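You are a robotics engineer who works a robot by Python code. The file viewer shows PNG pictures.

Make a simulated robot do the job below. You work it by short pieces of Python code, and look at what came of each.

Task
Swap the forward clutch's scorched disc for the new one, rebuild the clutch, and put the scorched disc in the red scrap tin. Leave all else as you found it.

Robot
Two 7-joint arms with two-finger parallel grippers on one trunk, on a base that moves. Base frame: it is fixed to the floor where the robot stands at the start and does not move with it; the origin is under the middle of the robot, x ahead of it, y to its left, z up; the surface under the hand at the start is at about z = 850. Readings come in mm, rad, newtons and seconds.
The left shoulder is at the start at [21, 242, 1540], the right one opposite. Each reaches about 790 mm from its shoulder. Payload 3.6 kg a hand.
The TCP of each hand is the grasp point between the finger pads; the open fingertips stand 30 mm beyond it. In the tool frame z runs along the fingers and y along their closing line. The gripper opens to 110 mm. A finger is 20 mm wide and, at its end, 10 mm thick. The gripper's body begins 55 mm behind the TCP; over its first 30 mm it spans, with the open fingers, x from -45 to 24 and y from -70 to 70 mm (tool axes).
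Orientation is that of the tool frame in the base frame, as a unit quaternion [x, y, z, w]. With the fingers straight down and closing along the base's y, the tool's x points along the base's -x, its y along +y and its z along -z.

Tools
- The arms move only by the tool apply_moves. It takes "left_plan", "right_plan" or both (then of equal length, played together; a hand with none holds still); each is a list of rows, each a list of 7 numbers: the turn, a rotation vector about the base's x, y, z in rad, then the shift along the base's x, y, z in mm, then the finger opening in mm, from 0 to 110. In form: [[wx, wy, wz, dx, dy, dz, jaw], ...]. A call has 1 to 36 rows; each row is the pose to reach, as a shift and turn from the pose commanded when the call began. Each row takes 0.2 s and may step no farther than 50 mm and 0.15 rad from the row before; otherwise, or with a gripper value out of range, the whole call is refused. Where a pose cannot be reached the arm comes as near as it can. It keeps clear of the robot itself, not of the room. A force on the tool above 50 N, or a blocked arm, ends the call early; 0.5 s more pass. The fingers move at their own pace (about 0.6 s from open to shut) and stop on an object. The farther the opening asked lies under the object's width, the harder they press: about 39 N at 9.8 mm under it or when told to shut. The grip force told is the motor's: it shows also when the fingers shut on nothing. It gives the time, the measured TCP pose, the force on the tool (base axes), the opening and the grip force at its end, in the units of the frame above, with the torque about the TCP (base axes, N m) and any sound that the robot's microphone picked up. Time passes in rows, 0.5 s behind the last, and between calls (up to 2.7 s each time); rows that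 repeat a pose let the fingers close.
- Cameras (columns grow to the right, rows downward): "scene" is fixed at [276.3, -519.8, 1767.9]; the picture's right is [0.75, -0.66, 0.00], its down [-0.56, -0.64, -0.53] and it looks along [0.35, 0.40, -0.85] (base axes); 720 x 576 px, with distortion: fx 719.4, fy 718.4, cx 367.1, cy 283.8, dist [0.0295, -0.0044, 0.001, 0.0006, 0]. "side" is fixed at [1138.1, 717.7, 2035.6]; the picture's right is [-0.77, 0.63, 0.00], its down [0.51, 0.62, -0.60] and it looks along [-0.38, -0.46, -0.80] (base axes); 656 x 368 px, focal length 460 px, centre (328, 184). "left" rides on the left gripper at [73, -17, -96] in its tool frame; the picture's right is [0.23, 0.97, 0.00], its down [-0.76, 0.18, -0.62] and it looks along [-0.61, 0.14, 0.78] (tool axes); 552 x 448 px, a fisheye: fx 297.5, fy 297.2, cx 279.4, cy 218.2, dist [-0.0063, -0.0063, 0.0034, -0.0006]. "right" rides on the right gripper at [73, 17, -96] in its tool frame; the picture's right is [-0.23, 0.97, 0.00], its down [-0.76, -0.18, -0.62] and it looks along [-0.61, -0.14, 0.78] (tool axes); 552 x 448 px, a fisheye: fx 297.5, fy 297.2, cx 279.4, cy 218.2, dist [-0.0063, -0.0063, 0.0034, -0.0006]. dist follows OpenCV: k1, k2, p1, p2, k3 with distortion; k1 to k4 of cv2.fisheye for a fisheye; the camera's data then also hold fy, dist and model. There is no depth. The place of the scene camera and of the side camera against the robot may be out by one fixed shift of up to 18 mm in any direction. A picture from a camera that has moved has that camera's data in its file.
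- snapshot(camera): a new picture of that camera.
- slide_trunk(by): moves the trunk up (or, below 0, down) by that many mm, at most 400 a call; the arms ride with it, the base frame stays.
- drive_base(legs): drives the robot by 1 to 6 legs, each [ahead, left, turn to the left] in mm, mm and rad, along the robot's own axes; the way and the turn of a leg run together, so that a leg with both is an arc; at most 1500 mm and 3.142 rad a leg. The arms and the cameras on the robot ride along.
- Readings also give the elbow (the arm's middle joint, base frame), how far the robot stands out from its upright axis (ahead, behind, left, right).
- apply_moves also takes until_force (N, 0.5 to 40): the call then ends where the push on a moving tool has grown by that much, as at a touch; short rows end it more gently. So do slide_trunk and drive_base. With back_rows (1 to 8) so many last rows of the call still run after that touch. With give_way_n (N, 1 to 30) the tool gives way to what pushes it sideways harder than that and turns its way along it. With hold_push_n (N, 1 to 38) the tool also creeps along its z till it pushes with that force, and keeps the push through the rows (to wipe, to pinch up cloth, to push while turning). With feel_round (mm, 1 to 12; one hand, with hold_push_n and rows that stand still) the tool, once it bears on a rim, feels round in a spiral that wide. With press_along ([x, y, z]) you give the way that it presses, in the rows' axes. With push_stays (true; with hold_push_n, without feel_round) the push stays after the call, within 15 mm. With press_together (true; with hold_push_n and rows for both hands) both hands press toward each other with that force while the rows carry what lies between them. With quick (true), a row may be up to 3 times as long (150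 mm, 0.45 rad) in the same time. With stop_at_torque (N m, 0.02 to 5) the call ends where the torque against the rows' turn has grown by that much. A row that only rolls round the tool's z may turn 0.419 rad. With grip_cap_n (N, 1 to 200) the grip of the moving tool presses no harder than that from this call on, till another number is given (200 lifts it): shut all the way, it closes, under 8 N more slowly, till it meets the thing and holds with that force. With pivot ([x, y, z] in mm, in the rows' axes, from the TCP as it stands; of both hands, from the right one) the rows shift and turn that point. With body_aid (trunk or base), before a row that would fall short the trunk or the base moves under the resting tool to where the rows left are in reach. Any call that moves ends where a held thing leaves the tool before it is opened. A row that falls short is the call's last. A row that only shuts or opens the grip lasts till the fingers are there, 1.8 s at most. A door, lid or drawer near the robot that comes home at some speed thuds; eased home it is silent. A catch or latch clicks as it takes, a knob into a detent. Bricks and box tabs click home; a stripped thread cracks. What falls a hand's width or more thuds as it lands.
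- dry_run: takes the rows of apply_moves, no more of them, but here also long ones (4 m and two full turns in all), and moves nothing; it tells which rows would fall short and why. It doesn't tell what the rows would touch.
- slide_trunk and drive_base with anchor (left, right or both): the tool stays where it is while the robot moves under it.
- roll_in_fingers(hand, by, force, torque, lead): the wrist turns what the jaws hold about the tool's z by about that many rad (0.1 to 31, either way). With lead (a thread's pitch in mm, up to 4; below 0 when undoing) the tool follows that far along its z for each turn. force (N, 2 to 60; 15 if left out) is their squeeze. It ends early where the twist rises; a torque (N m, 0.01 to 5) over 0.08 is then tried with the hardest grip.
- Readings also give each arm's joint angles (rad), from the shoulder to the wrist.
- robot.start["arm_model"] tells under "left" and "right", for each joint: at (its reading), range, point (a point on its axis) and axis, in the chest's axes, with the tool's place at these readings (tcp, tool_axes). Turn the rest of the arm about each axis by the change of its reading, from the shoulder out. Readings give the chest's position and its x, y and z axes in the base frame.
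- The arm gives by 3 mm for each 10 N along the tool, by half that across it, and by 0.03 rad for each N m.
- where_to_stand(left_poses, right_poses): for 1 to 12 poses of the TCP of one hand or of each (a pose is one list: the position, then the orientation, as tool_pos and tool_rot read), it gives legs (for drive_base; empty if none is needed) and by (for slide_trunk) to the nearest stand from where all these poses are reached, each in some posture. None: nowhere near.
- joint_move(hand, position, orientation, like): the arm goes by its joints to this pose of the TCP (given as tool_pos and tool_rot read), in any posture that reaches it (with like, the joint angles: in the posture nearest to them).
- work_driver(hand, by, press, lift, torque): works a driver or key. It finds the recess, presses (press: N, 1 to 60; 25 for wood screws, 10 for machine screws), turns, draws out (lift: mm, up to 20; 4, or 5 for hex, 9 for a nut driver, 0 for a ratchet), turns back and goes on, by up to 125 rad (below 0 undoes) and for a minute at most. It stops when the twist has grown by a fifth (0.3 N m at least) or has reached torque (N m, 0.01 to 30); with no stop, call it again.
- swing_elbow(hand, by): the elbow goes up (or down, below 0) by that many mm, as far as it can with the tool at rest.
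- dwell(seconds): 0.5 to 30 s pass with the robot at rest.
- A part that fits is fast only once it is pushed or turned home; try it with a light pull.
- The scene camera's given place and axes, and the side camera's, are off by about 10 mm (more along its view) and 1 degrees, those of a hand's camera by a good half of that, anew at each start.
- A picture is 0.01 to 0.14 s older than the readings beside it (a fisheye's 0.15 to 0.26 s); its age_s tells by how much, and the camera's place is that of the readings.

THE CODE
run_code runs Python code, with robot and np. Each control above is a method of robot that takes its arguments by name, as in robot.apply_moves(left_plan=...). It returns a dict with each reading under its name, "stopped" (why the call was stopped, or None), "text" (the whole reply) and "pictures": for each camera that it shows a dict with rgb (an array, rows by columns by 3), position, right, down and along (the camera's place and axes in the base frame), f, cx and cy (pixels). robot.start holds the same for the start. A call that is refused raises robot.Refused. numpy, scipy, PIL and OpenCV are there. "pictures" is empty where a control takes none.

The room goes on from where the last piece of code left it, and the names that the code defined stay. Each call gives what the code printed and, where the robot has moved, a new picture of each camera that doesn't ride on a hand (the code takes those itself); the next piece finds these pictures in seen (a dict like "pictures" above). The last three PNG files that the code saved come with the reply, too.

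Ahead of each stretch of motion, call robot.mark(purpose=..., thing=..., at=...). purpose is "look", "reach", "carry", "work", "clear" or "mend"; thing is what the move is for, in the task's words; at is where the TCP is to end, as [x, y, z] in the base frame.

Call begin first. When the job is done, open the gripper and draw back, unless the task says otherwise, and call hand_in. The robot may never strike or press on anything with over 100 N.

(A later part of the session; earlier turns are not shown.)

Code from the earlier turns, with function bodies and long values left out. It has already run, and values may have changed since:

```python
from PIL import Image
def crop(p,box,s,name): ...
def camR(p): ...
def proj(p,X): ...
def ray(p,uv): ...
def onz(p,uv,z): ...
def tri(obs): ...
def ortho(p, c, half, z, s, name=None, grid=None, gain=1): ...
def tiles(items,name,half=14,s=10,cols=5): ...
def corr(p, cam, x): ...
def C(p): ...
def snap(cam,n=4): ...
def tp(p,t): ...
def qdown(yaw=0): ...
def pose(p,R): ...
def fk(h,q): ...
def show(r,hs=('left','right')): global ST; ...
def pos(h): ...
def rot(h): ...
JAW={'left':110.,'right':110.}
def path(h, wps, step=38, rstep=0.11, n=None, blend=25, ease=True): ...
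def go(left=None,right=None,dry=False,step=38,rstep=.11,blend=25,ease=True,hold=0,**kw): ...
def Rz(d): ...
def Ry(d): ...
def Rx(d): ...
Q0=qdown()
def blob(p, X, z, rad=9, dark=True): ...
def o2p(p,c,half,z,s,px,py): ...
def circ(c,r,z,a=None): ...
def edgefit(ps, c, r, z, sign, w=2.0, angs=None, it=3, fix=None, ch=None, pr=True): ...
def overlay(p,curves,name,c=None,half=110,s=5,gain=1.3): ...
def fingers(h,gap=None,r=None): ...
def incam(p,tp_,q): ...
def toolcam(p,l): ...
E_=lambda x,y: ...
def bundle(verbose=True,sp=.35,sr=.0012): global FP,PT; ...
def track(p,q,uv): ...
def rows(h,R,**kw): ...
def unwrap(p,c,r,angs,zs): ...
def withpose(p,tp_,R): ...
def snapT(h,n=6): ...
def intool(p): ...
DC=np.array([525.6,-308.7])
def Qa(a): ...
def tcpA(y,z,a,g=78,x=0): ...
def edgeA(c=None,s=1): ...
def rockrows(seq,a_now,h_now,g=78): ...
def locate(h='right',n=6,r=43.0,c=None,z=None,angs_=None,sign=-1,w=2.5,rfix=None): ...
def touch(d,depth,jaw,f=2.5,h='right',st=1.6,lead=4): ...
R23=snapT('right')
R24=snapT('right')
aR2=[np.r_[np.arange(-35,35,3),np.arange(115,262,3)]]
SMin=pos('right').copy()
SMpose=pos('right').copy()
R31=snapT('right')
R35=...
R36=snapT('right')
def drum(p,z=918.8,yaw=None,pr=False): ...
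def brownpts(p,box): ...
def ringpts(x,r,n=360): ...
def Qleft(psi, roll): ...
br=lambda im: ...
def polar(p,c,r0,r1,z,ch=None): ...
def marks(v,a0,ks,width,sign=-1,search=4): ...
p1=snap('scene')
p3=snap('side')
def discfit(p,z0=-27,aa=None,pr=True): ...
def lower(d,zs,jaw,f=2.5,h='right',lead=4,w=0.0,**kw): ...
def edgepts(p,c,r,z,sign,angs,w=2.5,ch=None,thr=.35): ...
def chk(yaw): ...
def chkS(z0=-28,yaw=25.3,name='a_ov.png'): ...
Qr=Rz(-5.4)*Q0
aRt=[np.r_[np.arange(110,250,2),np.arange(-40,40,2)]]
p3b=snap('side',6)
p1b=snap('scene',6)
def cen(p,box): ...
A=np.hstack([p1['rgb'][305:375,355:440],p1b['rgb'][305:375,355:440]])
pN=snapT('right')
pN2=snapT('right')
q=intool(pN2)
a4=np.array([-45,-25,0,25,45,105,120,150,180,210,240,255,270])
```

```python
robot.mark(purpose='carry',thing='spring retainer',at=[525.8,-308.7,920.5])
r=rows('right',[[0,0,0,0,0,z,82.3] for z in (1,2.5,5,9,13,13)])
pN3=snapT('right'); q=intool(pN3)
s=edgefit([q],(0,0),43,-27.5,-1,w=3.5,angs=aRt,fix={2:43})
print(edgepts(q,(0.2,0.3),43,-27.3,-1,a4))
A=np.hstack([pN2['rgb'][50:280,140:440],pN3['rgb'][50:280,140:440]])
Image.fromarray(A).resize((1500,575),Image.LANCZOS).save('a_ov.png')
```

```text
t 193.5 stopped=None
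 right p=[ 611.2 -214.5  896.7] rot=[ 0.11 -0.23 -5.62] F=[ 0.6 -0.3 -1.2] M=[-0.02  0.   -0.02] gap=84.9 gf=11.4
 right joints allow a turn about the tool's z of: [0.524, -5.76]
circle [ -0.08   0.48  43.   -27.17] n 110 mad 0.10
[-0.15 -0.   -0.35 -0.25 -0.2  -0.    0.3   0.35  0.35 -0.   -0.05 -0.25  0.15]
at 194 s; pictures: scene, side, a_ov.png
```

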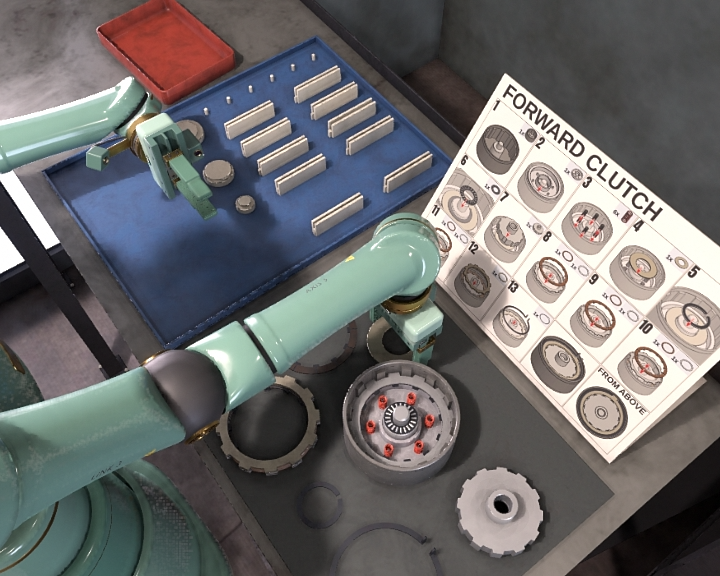

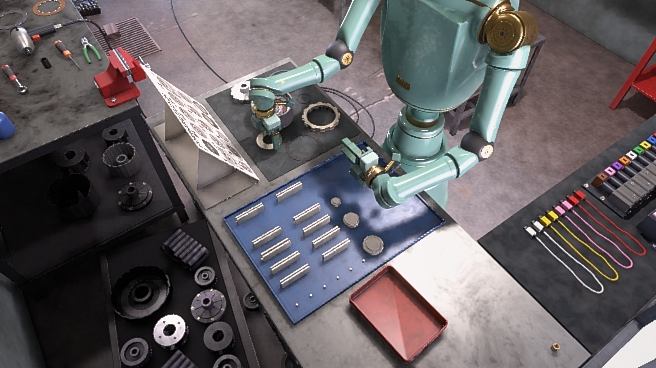

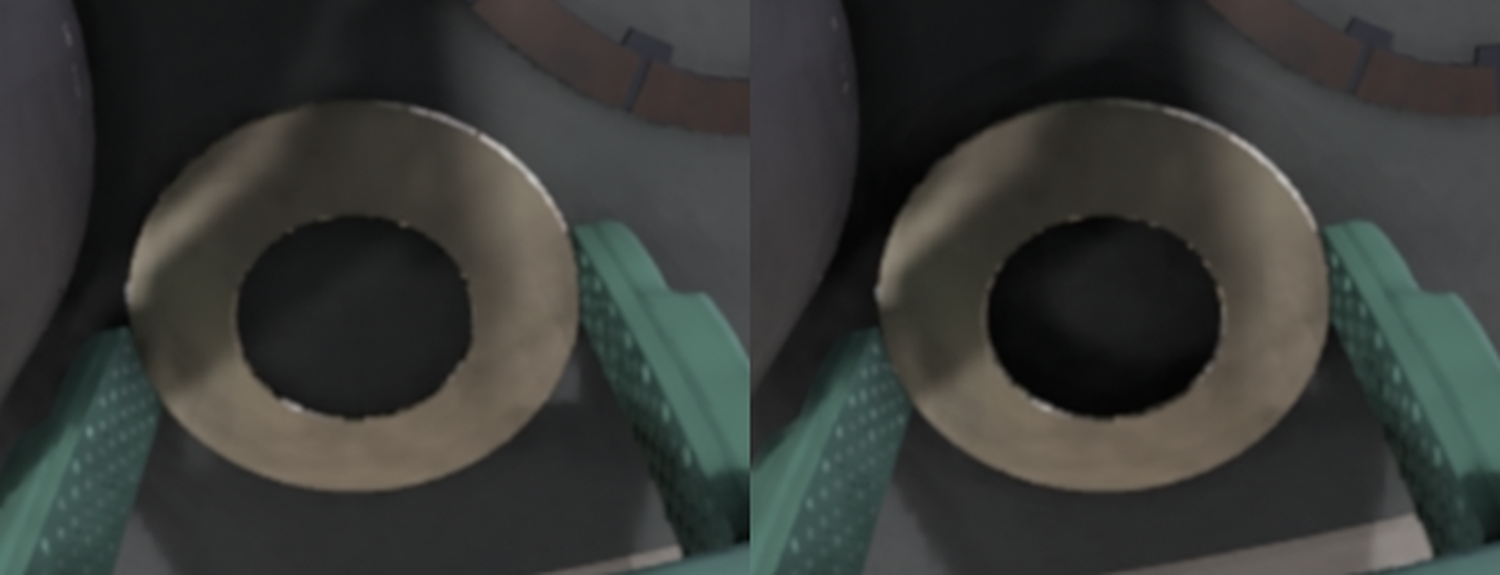

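```python
p0=pos('right')
r=go(right=[((p0[0],p0[1],961),None,None),((525.6,-309,962),None,None),((525.6,-309,936),None,None)],step=20,blend=10,hold=2)
pO=snapT('right'); q=intool(pO)
s=edgefit([q],(0,0),43,-27.5,-1,w=2.5,angs=aRt,fix={2:43})
print(edgepts(q,(0.2,0.3),43,-27.3,-1,a4))
yaw=-5.5
a=edgefit([pO],DC,73,918.3,-1,w=3,angs=[np.arange(110,250,2)+yaw],fix={2:73})
b=drum(pO,pr=True)
print('held',pos('right')+Rz(yaw).apply([s[0],s[1],s[3]]))
overlay(pO,[circ(a,73,a[3]),circ(a,21.4,900)],'a_ov2.png',c=(284,160),half=160,s=3,gain=1.3)
```

```text
t 196.9 stopped=None
 right p=[ 525.6 -310.3  934.7] rot=[ 0.11 -0.11 -5.62] F=[-0.5  0.3 -0.9] M=[0.   0.   0.02] gap=84.9 gf=11.2
 left_mean force: [-0.09, -0.26, 0.0]
 right_mean force: [-0.11, -0.41, -0.69]
 right joints allow a turn about the tool's z of: [1.222, -5.585]
circle [  0.13   0.28  43.   -27.43] n 104 mad 0.21
[-0.05  0.05 -0.35 -0.3  -0.2  -0.45 -1.    0.45  0.7  -0.1   2.05  0.1   0.1 ]
circle [ 527.06 -308.86   73.    917.84] n 70 mad 0.19
circle [ 525.96 -309.21   67.8   919.3 ] n 70 mad 0.12
held [ 525.76 -310.03  907.27]
at 197 s; pictures: scene, side, a_ov2.png
```

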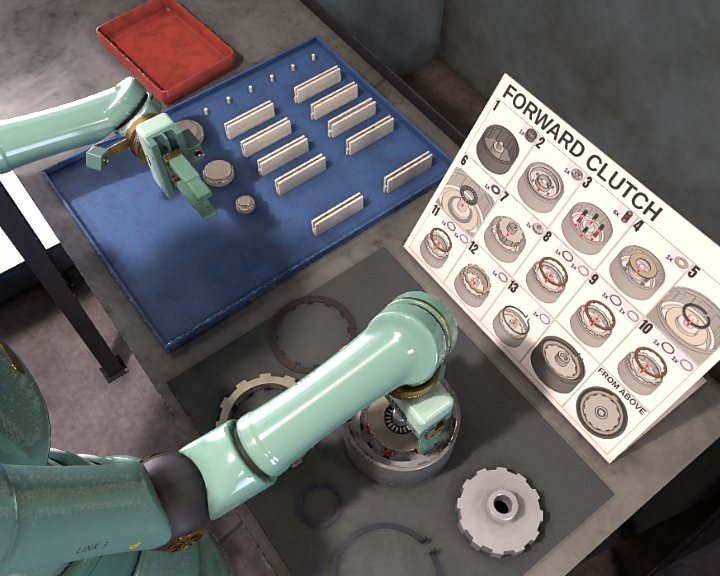

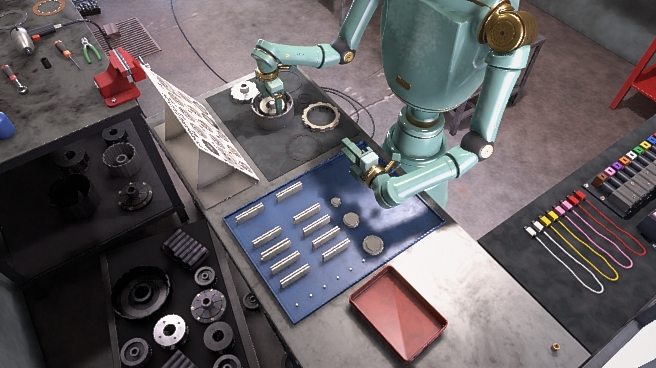

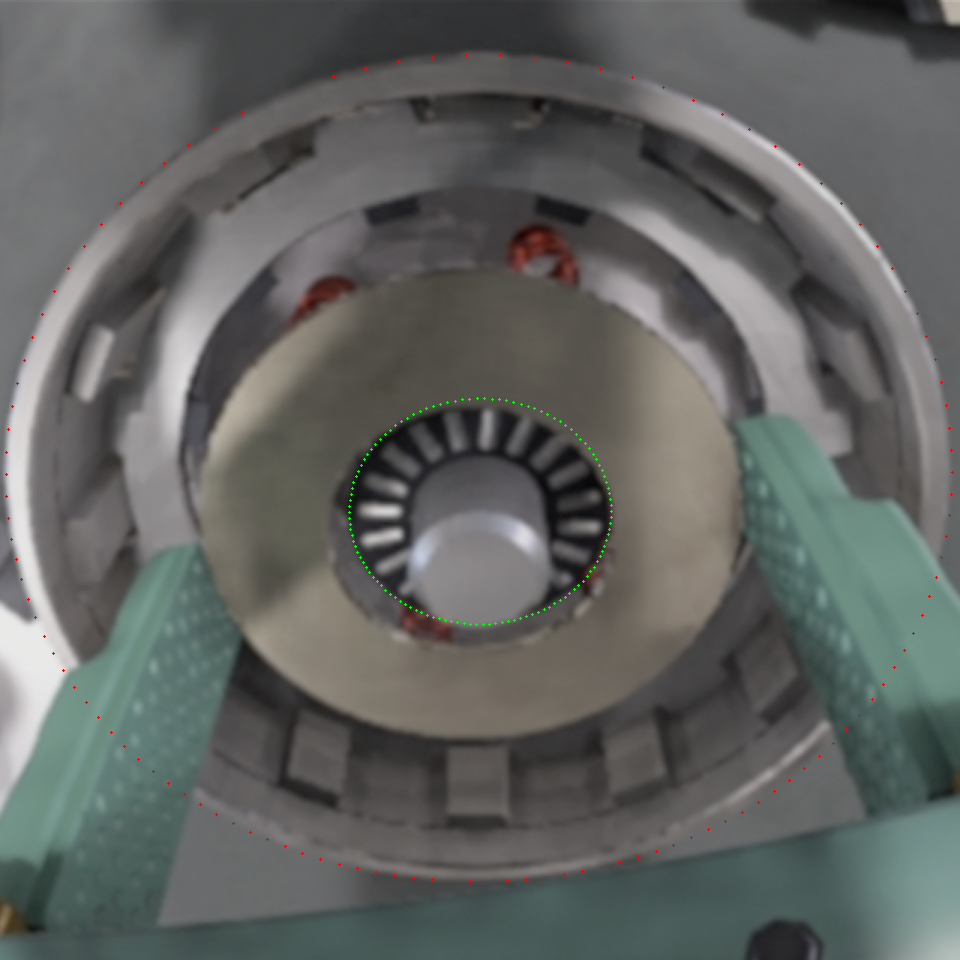

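```python
r=lower((0.5,0.6),[1,2,3,4.5,6,7.5,9,10.5,12,13.5,15,16.5,18],82.3,f=2.2,lead=2)
def chkR():
    p=snapT('right'); q=intool(p)
    s=edgefit([q],(0,0),43,-27.5,-1,w=2.5,angs=aRt,fix={2:43})
    print(edgepts(q,(0.2,0.3),43,-27.3,-1,a4))
    a=edgefit([p],DC,73,918.3,-1,w=3,angs=[np.arange(110,250,2)-5.5],fix={2:73})
    b=drum(p,pr=True)
    print('held',pos('right')+Rz(-5.5).apply([s[0],s[1],s[3]]))
    overlay(p,[circ(b,21.4,900)],'a_ov2.png',c=(284,170),half=150,s=4,gain=1.3)
    return p
pO=chkR()
```

```text
t 200.1 stopped=stopped in row 13 (right hand): the force on the tool changed by as much as was asked; the commanded pose now lies on the row's line, as far along as the tool got
 right p=[ 526.5 -309.3  920.4] rot=[ 0.11 -0.11 -5.73] F=[-1.2 -0.2 -0.9] M=[0.02 0.09 0.  ] gap=84.9 gf=11.2
 right joints allow a turn about the tool's z of: [1.047, -5.585]
 stopped in row 13 (right hand): the force on the tool changed by as much as was asked; the commanded pose now lies on the row's line, as far along as the tool got
circle [  0.49   0.06  43.   -27.47] n 110 mad 0.38
[-0.1   1.15 -0.25  2.   -0.25  2.   -0.35  0.3   0.25 -0.2   0.2  -0.15 -0.2 ]
circle [ 527.34 -308.7    73.    917.94] n 70 mad 0.11
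circle [ 526.12 -309.31   67.8   918.93] n 70 mad 0.10
held [ 526.99 -309.29  892.93]
at 200 s; pictures: scene, side, a_ov2.png
```

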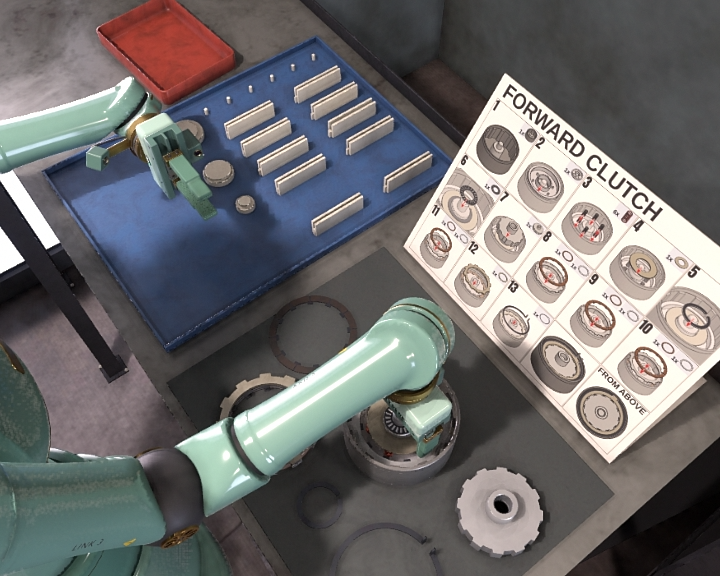

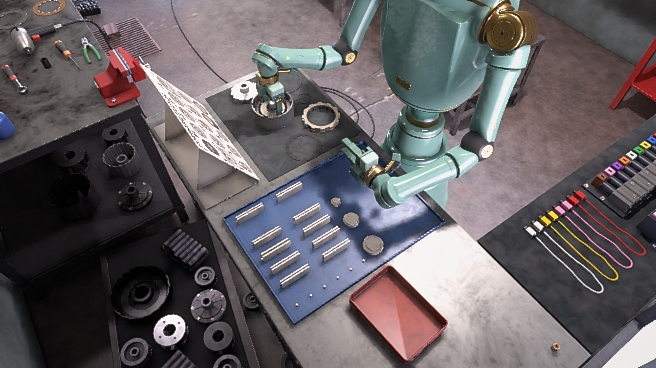

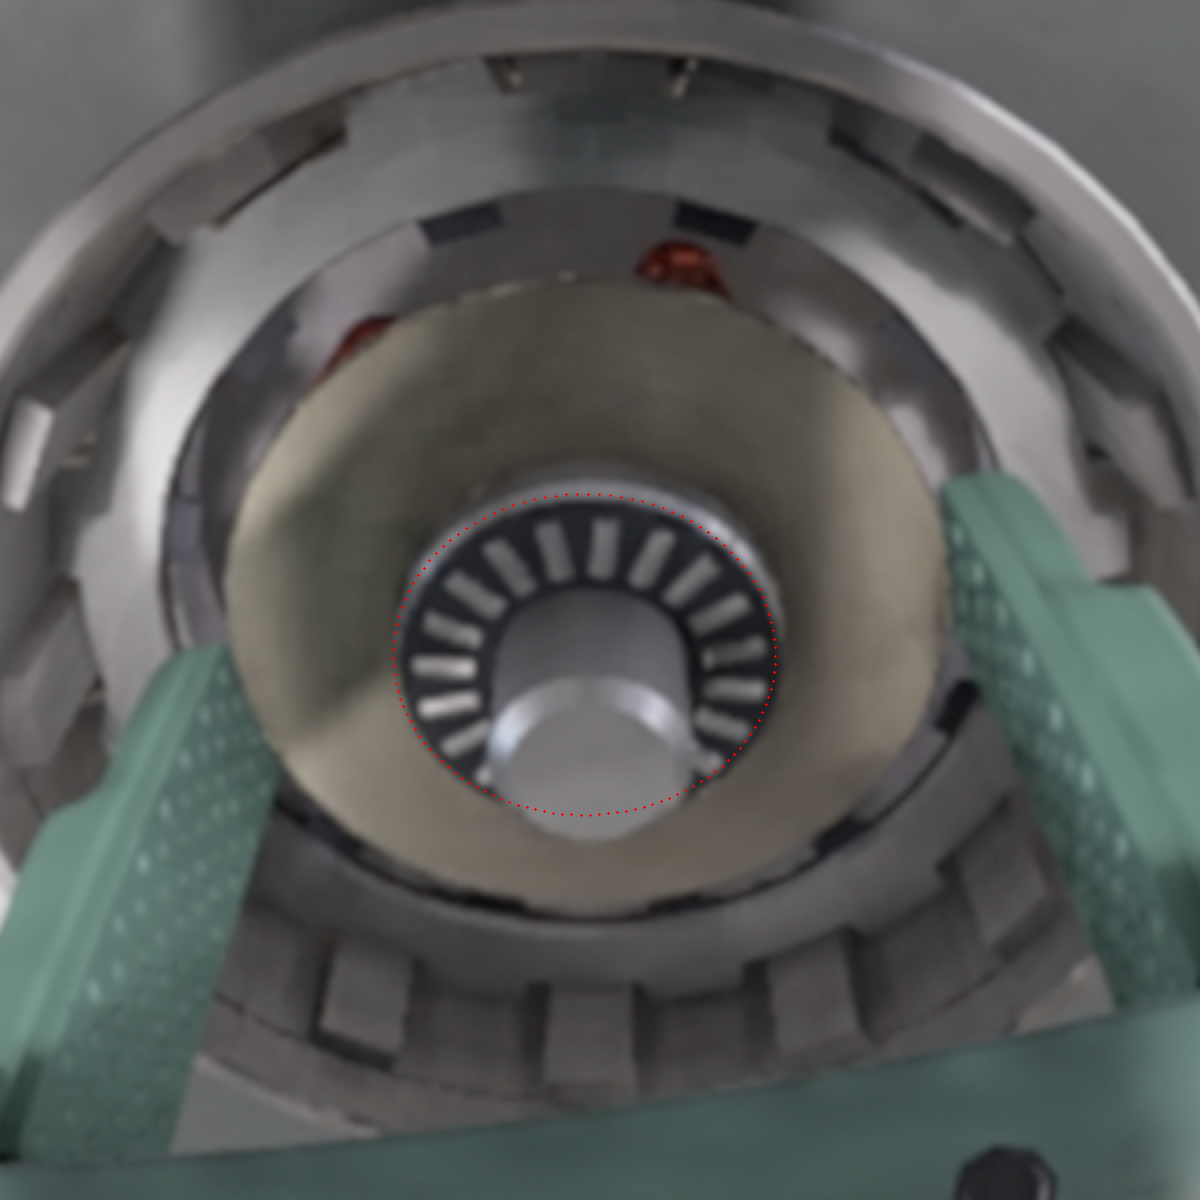

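```python
robot.mark(purpose='clear',thing='spring retainer',at=[526,-309,962])
r=rows('right',[[0,0,0,0,0,0,89],[0,0,0,0,0,3,89],[0,0,0,0,0,18,86],[0,0,0,0,0,38,76]])
pP,cP=locate(angs_=aR2); b=drum(pP,pr=True)
crop(pP,(120,0,450,280),3.5,'a_right.png')
print(SMpose,SMin)
```

```text
t 201.6 stopped=None
 right p=[ 524.7 -308.4  958.4] rot=[-0.11 -0.11 -5.73] F=[-0.5 -0.4  0. ] M=[ 0.03 -0.02  0.02] gap=75.9 gf=0.1
 right joints allow a turn about the tool's z of: [1.222, -5.585]
circle [ 525.9  -309.3    43.    893.29] n 73 mad 0.20
circle [ 525.33 -309.21   67.8   921.33] n 70 mad 0.19
[ 387.9 -313.6  883.7] [ 526.3 -308.1  921.2]
at 202 s; pictures: scene, side, a_right.png
```

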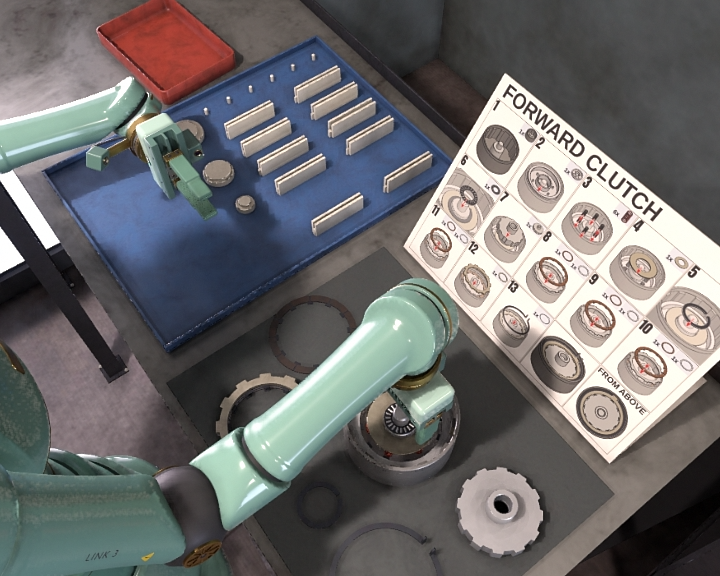

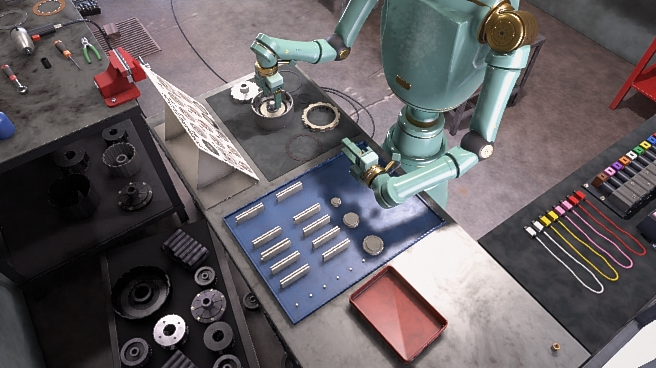

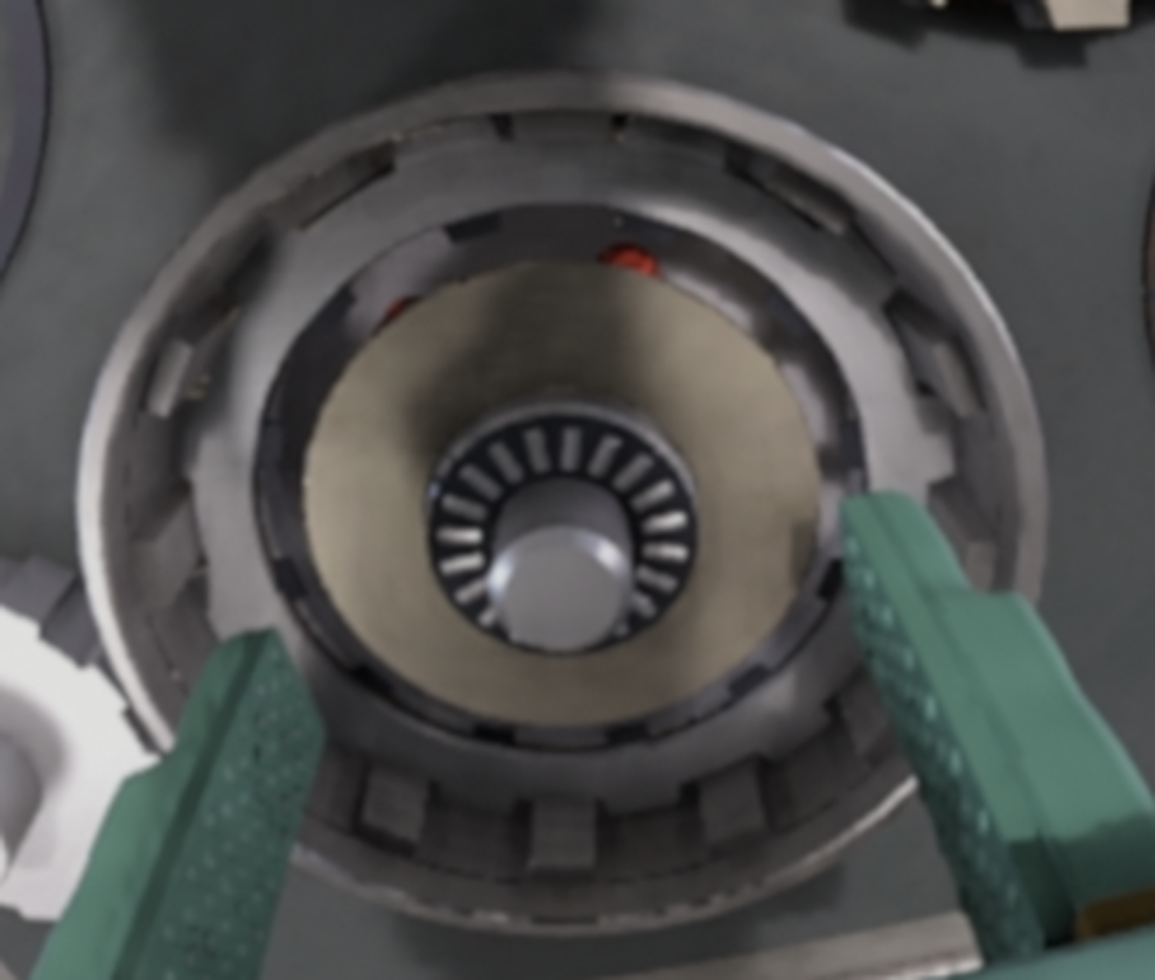

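```python
robot.mark(purpose='reach',thing='small snap ring',at=[387.9,-313.6,883.2])
Qm=Rz(-4.8)*Q0
r=go(right=[((500,-309,963),None,72),((425,-312,960),Qm,66),((388,-313.6,925),Qm,66),((388,-313.6,892),Qm,66)],blend=16,hold=2)
pQ=snapT('right'); q=intool(pQ)
overlay(q,[circ((0,0),28,-36)],'a_ov2.png',c=(284,165),half=100,s=5,gain=2.2)
A=np.hstack([globals()[n]['rgb'][80:260,170:400] for n in ('R23','R24','R25','R26')])
Image.fromarray((255*(A/255.)**(1/1.6)).astype(np.uint8)).resize((1840,360),Image.LANCZOS).save('a_ov.png')
for n in ['R22','R23','R24','R25','R26','R27','R28','R29','R30','R31']:
    p=globals()[n]; print(n,p['tp'])
```

```text
t 203.5 stopped=None
 right p=[ 389.4 -315.4  890.7] rot=[ 0.46  0.   -4.36] F=[-0.6  0.  -0.2] M=[ 0.01 -0.01 -0.01] gap=66.0 gf=0.1
 left_mean force: [0.0, -0.32, 0.14]
 right_mean force: [0.44, -0.46, 0.37]
 right joints allow a turn about the tool's z of: [0.873, -5.76]
R22 [ 525.5 -305.8  928.5]
R23 [ 528.  -308.6  920.9]
R24 [ 527.5 -307.8  931.5]
R25 [ 525.8 -309.4  924. ]
R26 [ 525.2 -310.5  921.2]
R27 [ 525.5 -307.6  919.9]
R28 [ 525.3 -307.5  920. ]
R29 [ 525.7 -305.5  923.9]
R30 [ 526.3 -308.1  921.2]
R31 [ 387.9 -313.6  883.7]
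at 204 s; pictures: scene, side, a_ov2.png, a_ov.png
```

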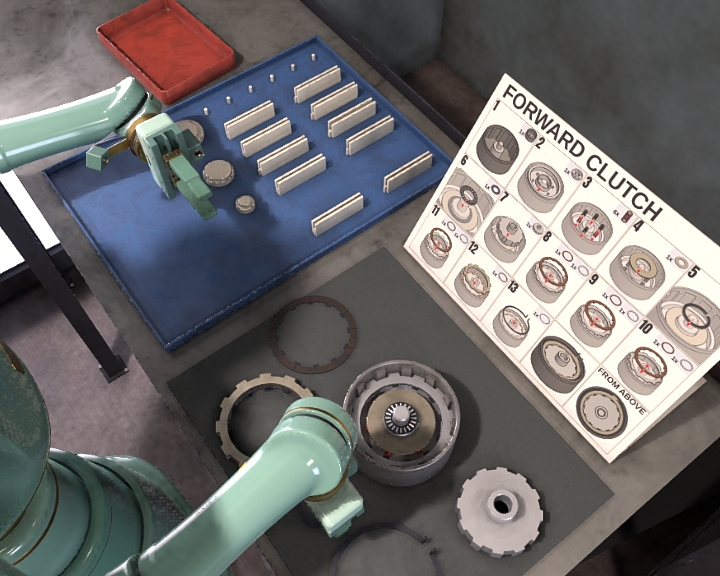

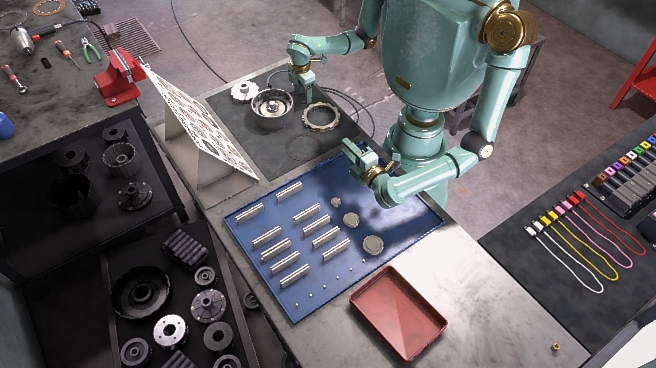

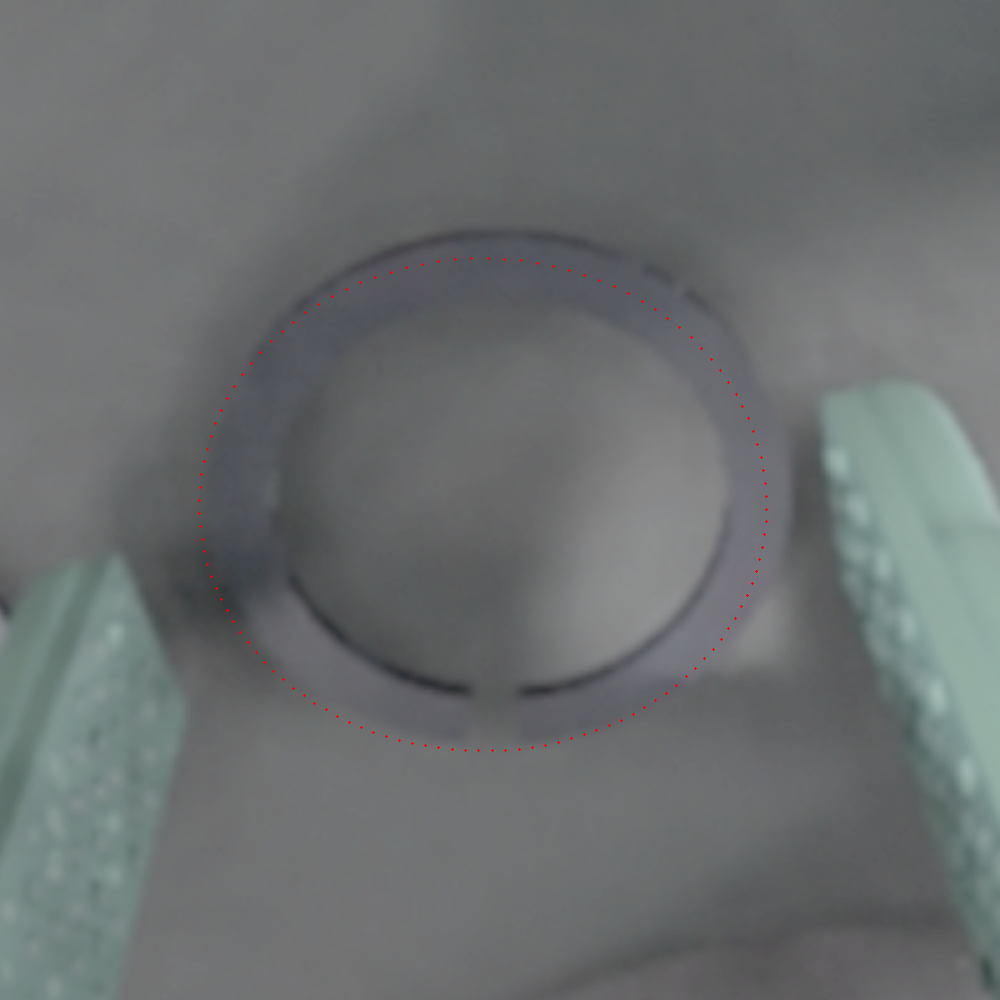

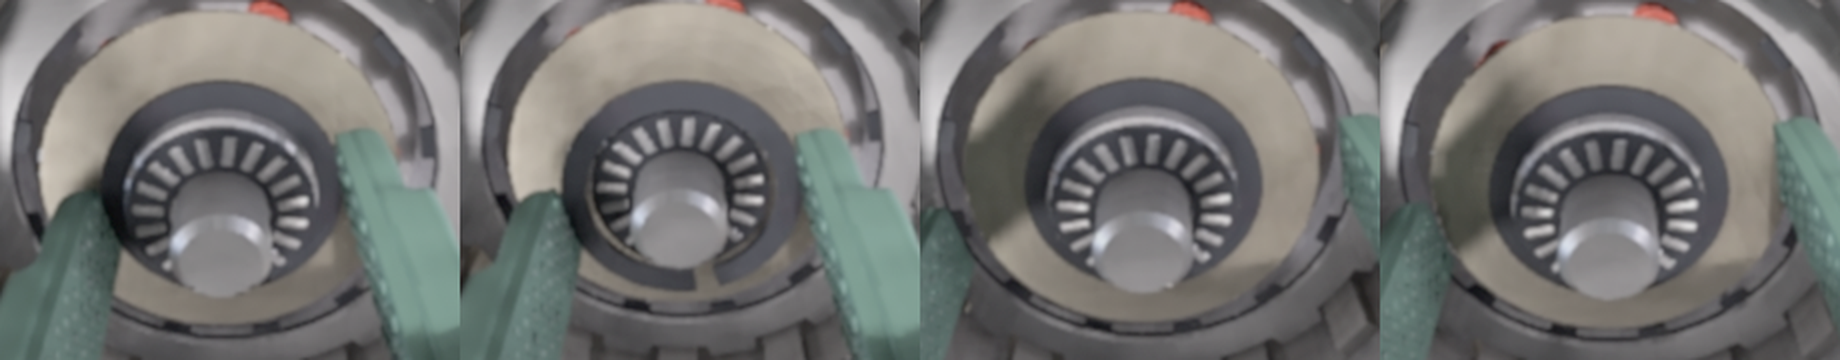

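```python
bl=lambda v:(v[...,2]-v[...,1])*8
q=intool(pQ)
s=edgefit([q],(-1.5,1.2),28,-35,-1,w=3,angs=[np.arange(15,345,4)],fix={2:28},ch=bl)
s2=edgefit([intool(R31)],(0,0),28,-27,-1,w=3,angs=[np.r_[np.arange(15,50,3),np.arange(110,250,3),np.arange(310,345,3)]],fix={2:28},ch=bl)
s3=edgefit([intool(R24)],(0,0),28,-27,-1,w=3,angs=[np.r_[np.arange(25,50,3),np.arange(110,250,3),np.arange(310,355,3)]],fix={2:28},ch=lambda v:-v.mean(2))
s3=edgefit([intool(R23)],(0,0),28,-27,-1,w=3,angs=[np.r_[np.arange(110,250,3)]],fix={2:28},ch=lambda v:-v.mean(2))
```

```text
circle [ -3.1    2.37  28.   -32.58] n 83 mad 0.35
circle [ -1.65   0.42  28.   -25.95] n 71 mad 0.29
circle [ -2.53   0.56  28.   -24.68] n 71 mad 0.20
circle [ -1.56   0.12  28.   -28.35] n 47 mad 0.05
at 204 s; pictures: none, as the robot has not moved
```

```python
r=lower((-2.2,1.6),[1.5,3,4.5,6,7.5,9,10.5,12],66,f=2.5,lead=3)
r=rows('right',[[0,0,0,0,0,0.4,62],[0,0,0,0,0,0.4,50.5]])
pR=snapT('right'); q=intool(pR)
aSm=[np.r_[np.arange(15,50,3),np.arange(110,250,3),np.arange(310,345,3)]]
s2=edgefit([q],(-1,0),28,-27,-1,w=3,angs=aSm,fix={2:28},ch=bl)
A=np.hstack([R31['rgb'][80:260,170:400],pR['rgb'][80:260,170:400]])
Image.fromarray((255*(A/255.)**(1/1.6)).astype(np.uint8)).resize((1380,540),Image.LANCZOS).save('a_ov.png')
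```

```text
t 205.4 stopped=stopped in row 7 (right hand): the force on the tool changed by as much as was asked; the commanded pose now lies on the row's line, as far along as the tool got
 right p=[ 387.3 -311.6  882. ] rot=[ 0.23  0.11 -4.47] F=[-0.4  0.   1.6] M=[-0.06  0.06 -0.02] gap=65.9 gf=0.0
 right joints allow a turn about the tool's z of: [0.698, -5.76]
 stopped in row 7 (right hand): the force on the tool changed by as much as was asked; the commanded pose now lies on the row's line, as far along as the tool got
t 206.2 stopped=None
 right p=[ 387.3 -312.6  884.8] rot=[ 0.23  0.11 -4.47] F=[ 0.5 -0.2 -0.8] M=[ 0.01 -0.03  0.01] gap=55.1 gf=19.7
 right joints allow a turn about the tool's z of: [0.698, -5.76]
circle [  0.95   0.78  28.   -25.69] n 71 mad 0.36
at 206 s; pictures: scene, side, a_ov.png
```

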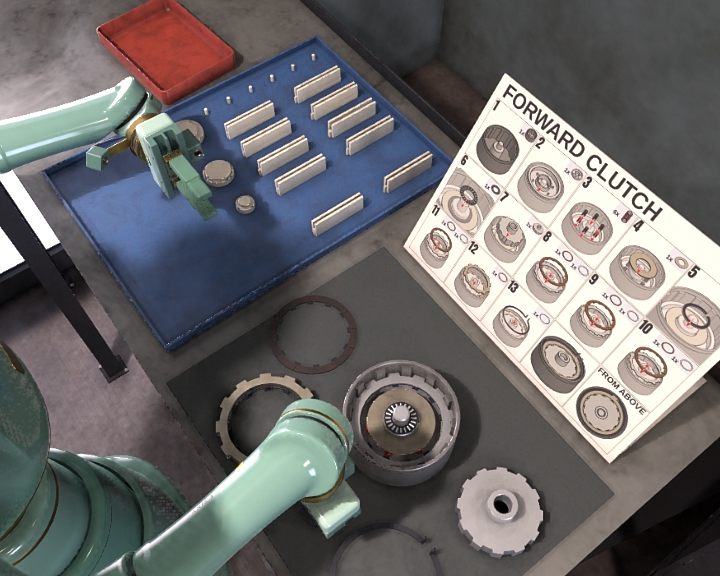

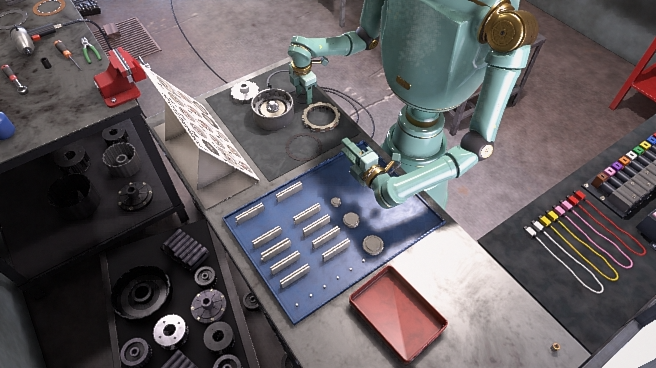

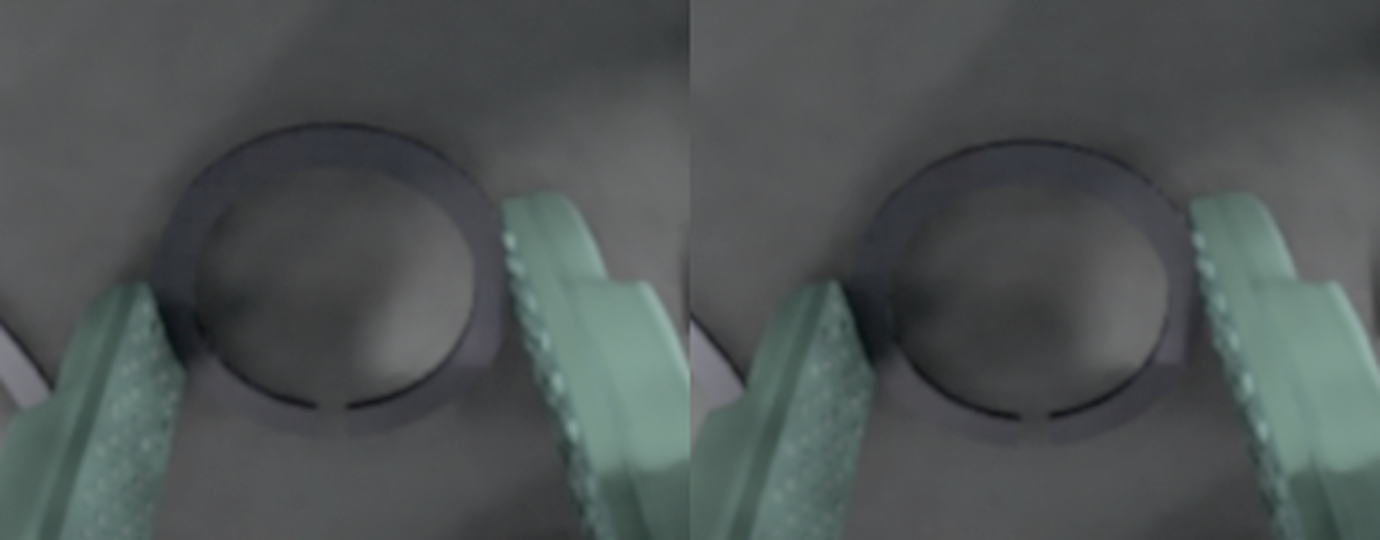

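```python
robot.mark(purpose='carry',thing='small snap ring',at=[525,-308.8,921.2])
p0=pos('right')
Rr=path('right',[((p0[0],p0[1],925),None,None),((412,-312,961),None,None),((525,-308.8,962),None,None),((525,-308.8,934),None,None)],step=24,blend=12)
pre=[[0,0,0,0,0,z,50.5] for z in (1,)]
r=rows('right',pre+Rr+[Rr[-1]]*2)
def chkM():
    p=snapT('right'); q=intool(p)
    s=edgefit([q],(1,0.2),28,-27.5,-1,w=2.5,angs=[np.r_[np.arange(25,50,3),np.arange(110,250,3),np.arange(310,340,3)]],fix={2:28},ch=lambda v:-v.mean(2))
    t=edgefit([p],DC,43,892.5,-1,w=2.5,angs=[np.r_[np.arange(115,250,2),np.arange(-35,35,2)]-5],fix={2:43},ch=br)
    a=edgefit([p],DC,73,918.3,-1,w=3,angs=[np.arange(110,250,2)-5],fix={2:73})
    b=drum(p,pr=True)
    print('held',pos('right')+Rz(-4.8).apply([s[0],s[1],s[3]]))
    overlay(p,[],'a_ov2.png',c=(284,170),half=100,s=5,gain=1.3)
    return p
pS=chkM()
```

```text
t 208.4 stopped=stopped in row 9 (right hand): the held thing left the tool; the commanded pose is now the measured one
 right p=[ 464.1 -312.1  961.8] rot=[ 0.    0.11 -4.59] F=[ 1.   0.3 -0.8] M=[-0.04 -0.01 -0.01] gap=50.4 gf=0.0
 right joints allow a turn about the tool's z of: [0.873, -5.585]
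 stopped in row 9 (right hand): the held thing left the tool; the commanded pose is now the measured one
circle [ -1.56  -1.52  28.   -24.13] n 21 mad 1.15
circle [ 522.88 -308.68   43.    895.54] n 87 mad 0.39
circle [ 525.07 -309.35   73.    919.95] n 67 mad 0.09
circle [ 526.5  -309.16   67.8   914.73] n 66 mad 1.26
held [ 462.42 -313.49  937.67]
at 208 s; pictures: scene, side, a_ov2.png
```

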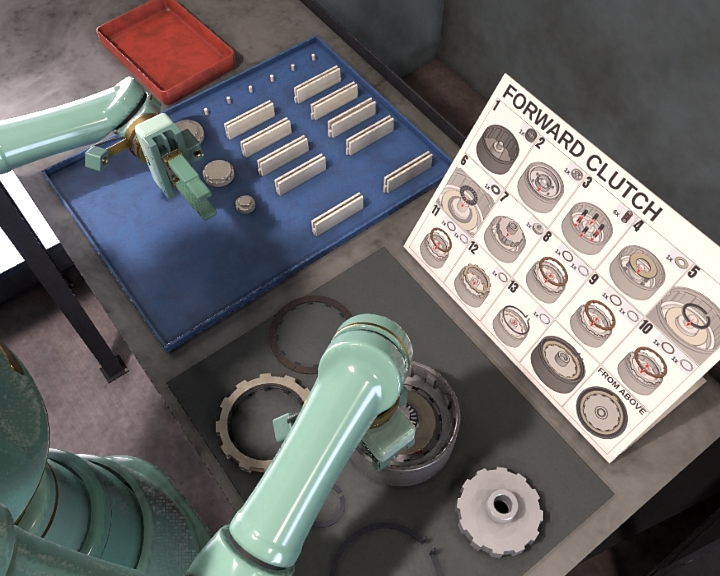

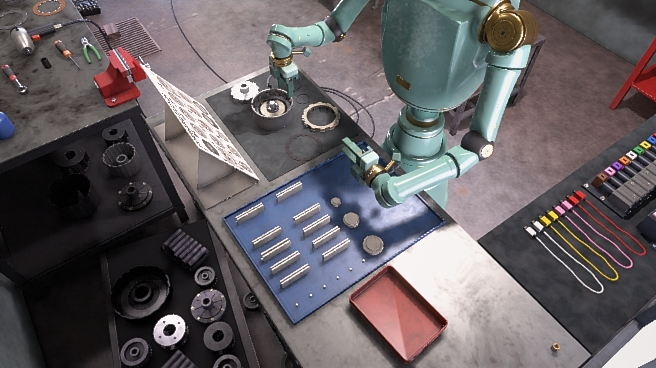

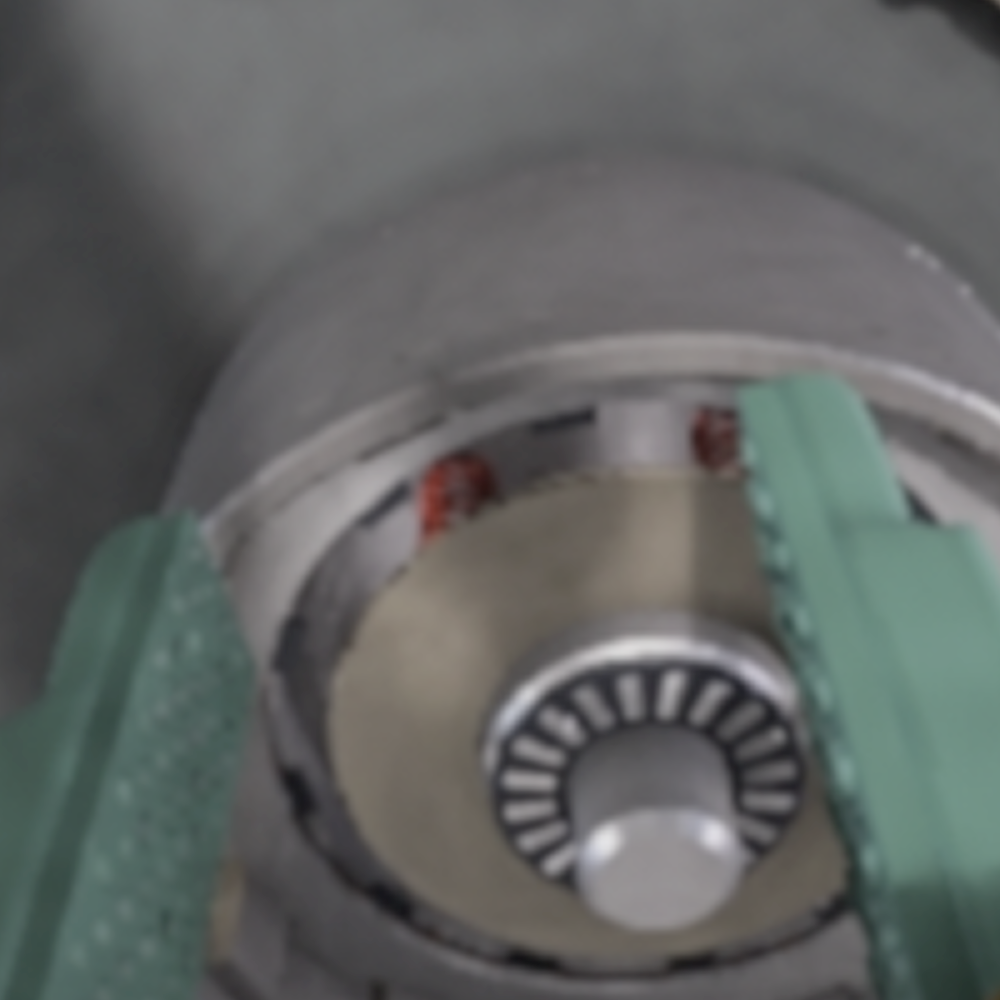

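```python
p1c=snap('scene',8); p3c=snap('side',8)
g=lambda A:(255*(A/255.)**(1/1.8)).astype(np.uint8)
A=np.hstack([p1['rgb'][470:540,285:360],p1c['rgb'][470:540,285:360]]); Image.fromarray(g(A)).resize((1350,630),Image.LANCZOS).save('a_ov2.png')
Image.fromarray(g(pS['rgb'])).resize((1104,896),Image.LANCZOS).save('a_right.png')
```

```text
at 208 s; pictures: a_ov2.png, a_right.png
```

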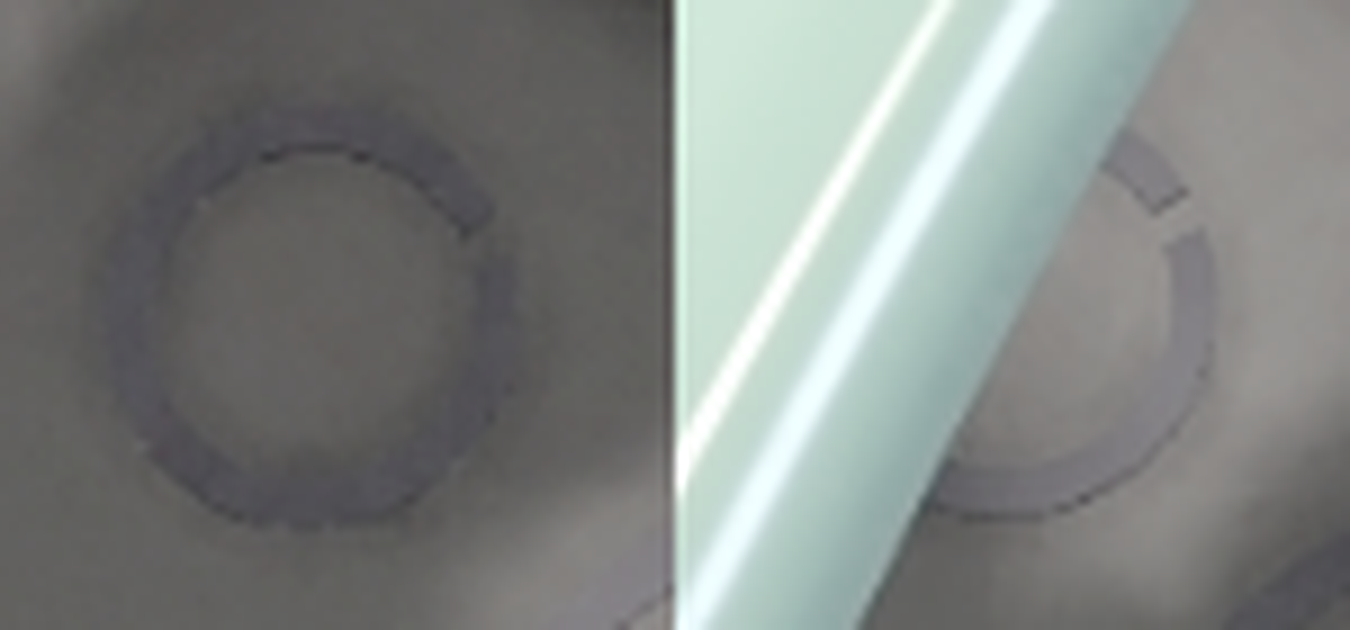

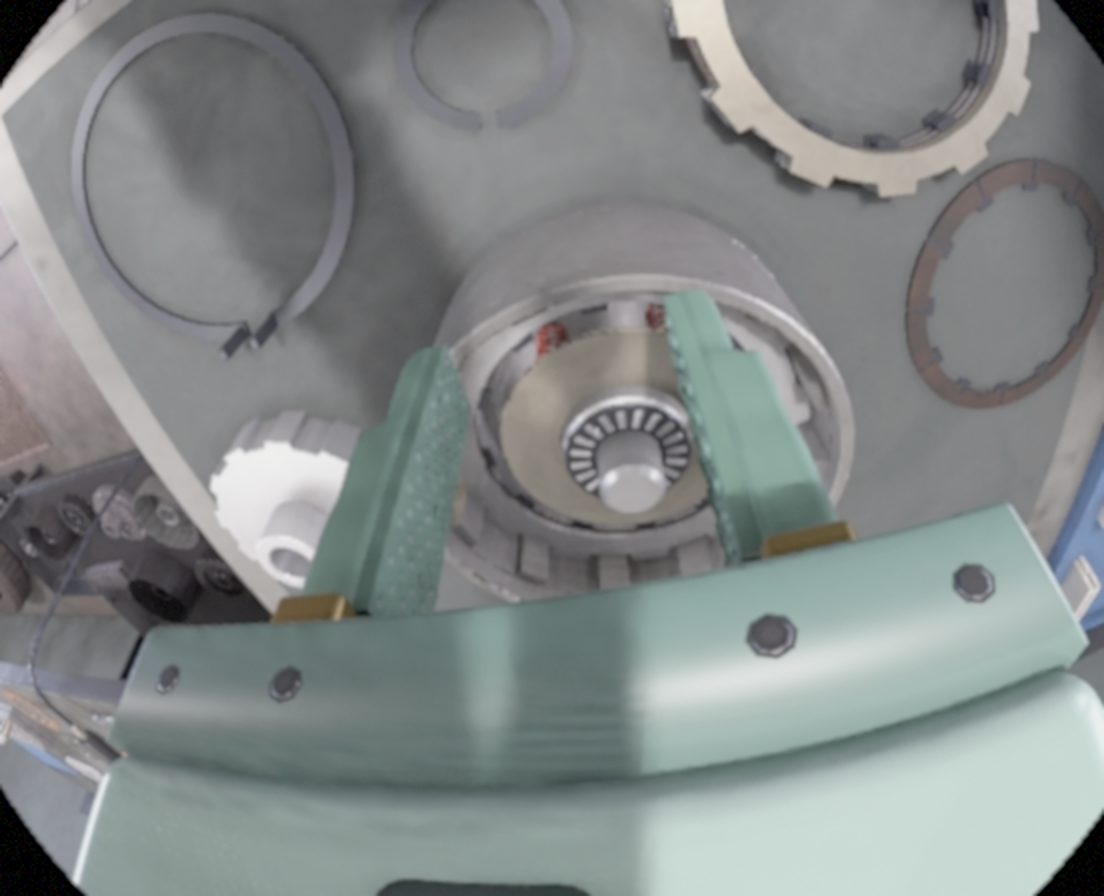

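```python
s=edgefit([pS],(391,-313),28,856,-1,w=5,angs=[np.r_[np.arange(15,100,3),np.arange(-100,-15,3)]],fix={2:28,3:857},ch=bl)
robot.mark(purpose='mend',thing='small snap ring',at=[392,-313.5,882.5])
JAW['right']=50.5
r=go(right=[((420,-313,958),Qm,62),((392,-313.3,925),Qm,66),((392,-313.3,891),Qm,66)],blend=16,hold=2)
pQ=snapT('right'); q=intool(pQ)
s=edgefit([q],(0,0),28,-34,-1,w=4,angs=[np.arange(15,345,4)],fix={2:28},ch=bl)
overlay(q,[circ(s,28,s[3])],'a_ov2.png',c=(284,165),half=100,s=5,gain=2.2)
```

```text
circle [ 390.57 -313.75   28.    857.  ] n 58 mad 0.28
t 209.9 stopped=None
 right p=[ 392.  -314.2  891. ] rot=[ 0.    0.23 -4.47] F=[-0.6  0.7 -0.5] M=[ 0.03 -0.04  0.02] gap=65.5 gf=0.2
 left_mean force: [-0.08, 0.18, 0.64]
 right_mean force: [0.21, -0.56, -0.24]
 right joints allow a turn about the tool's z of: [0.873, -5.76]
circle [ -2.57   1.56  28.   -33.49] n 83 mad 0.34
at 210 s; pictures: scene, side, a_ov2.png
```

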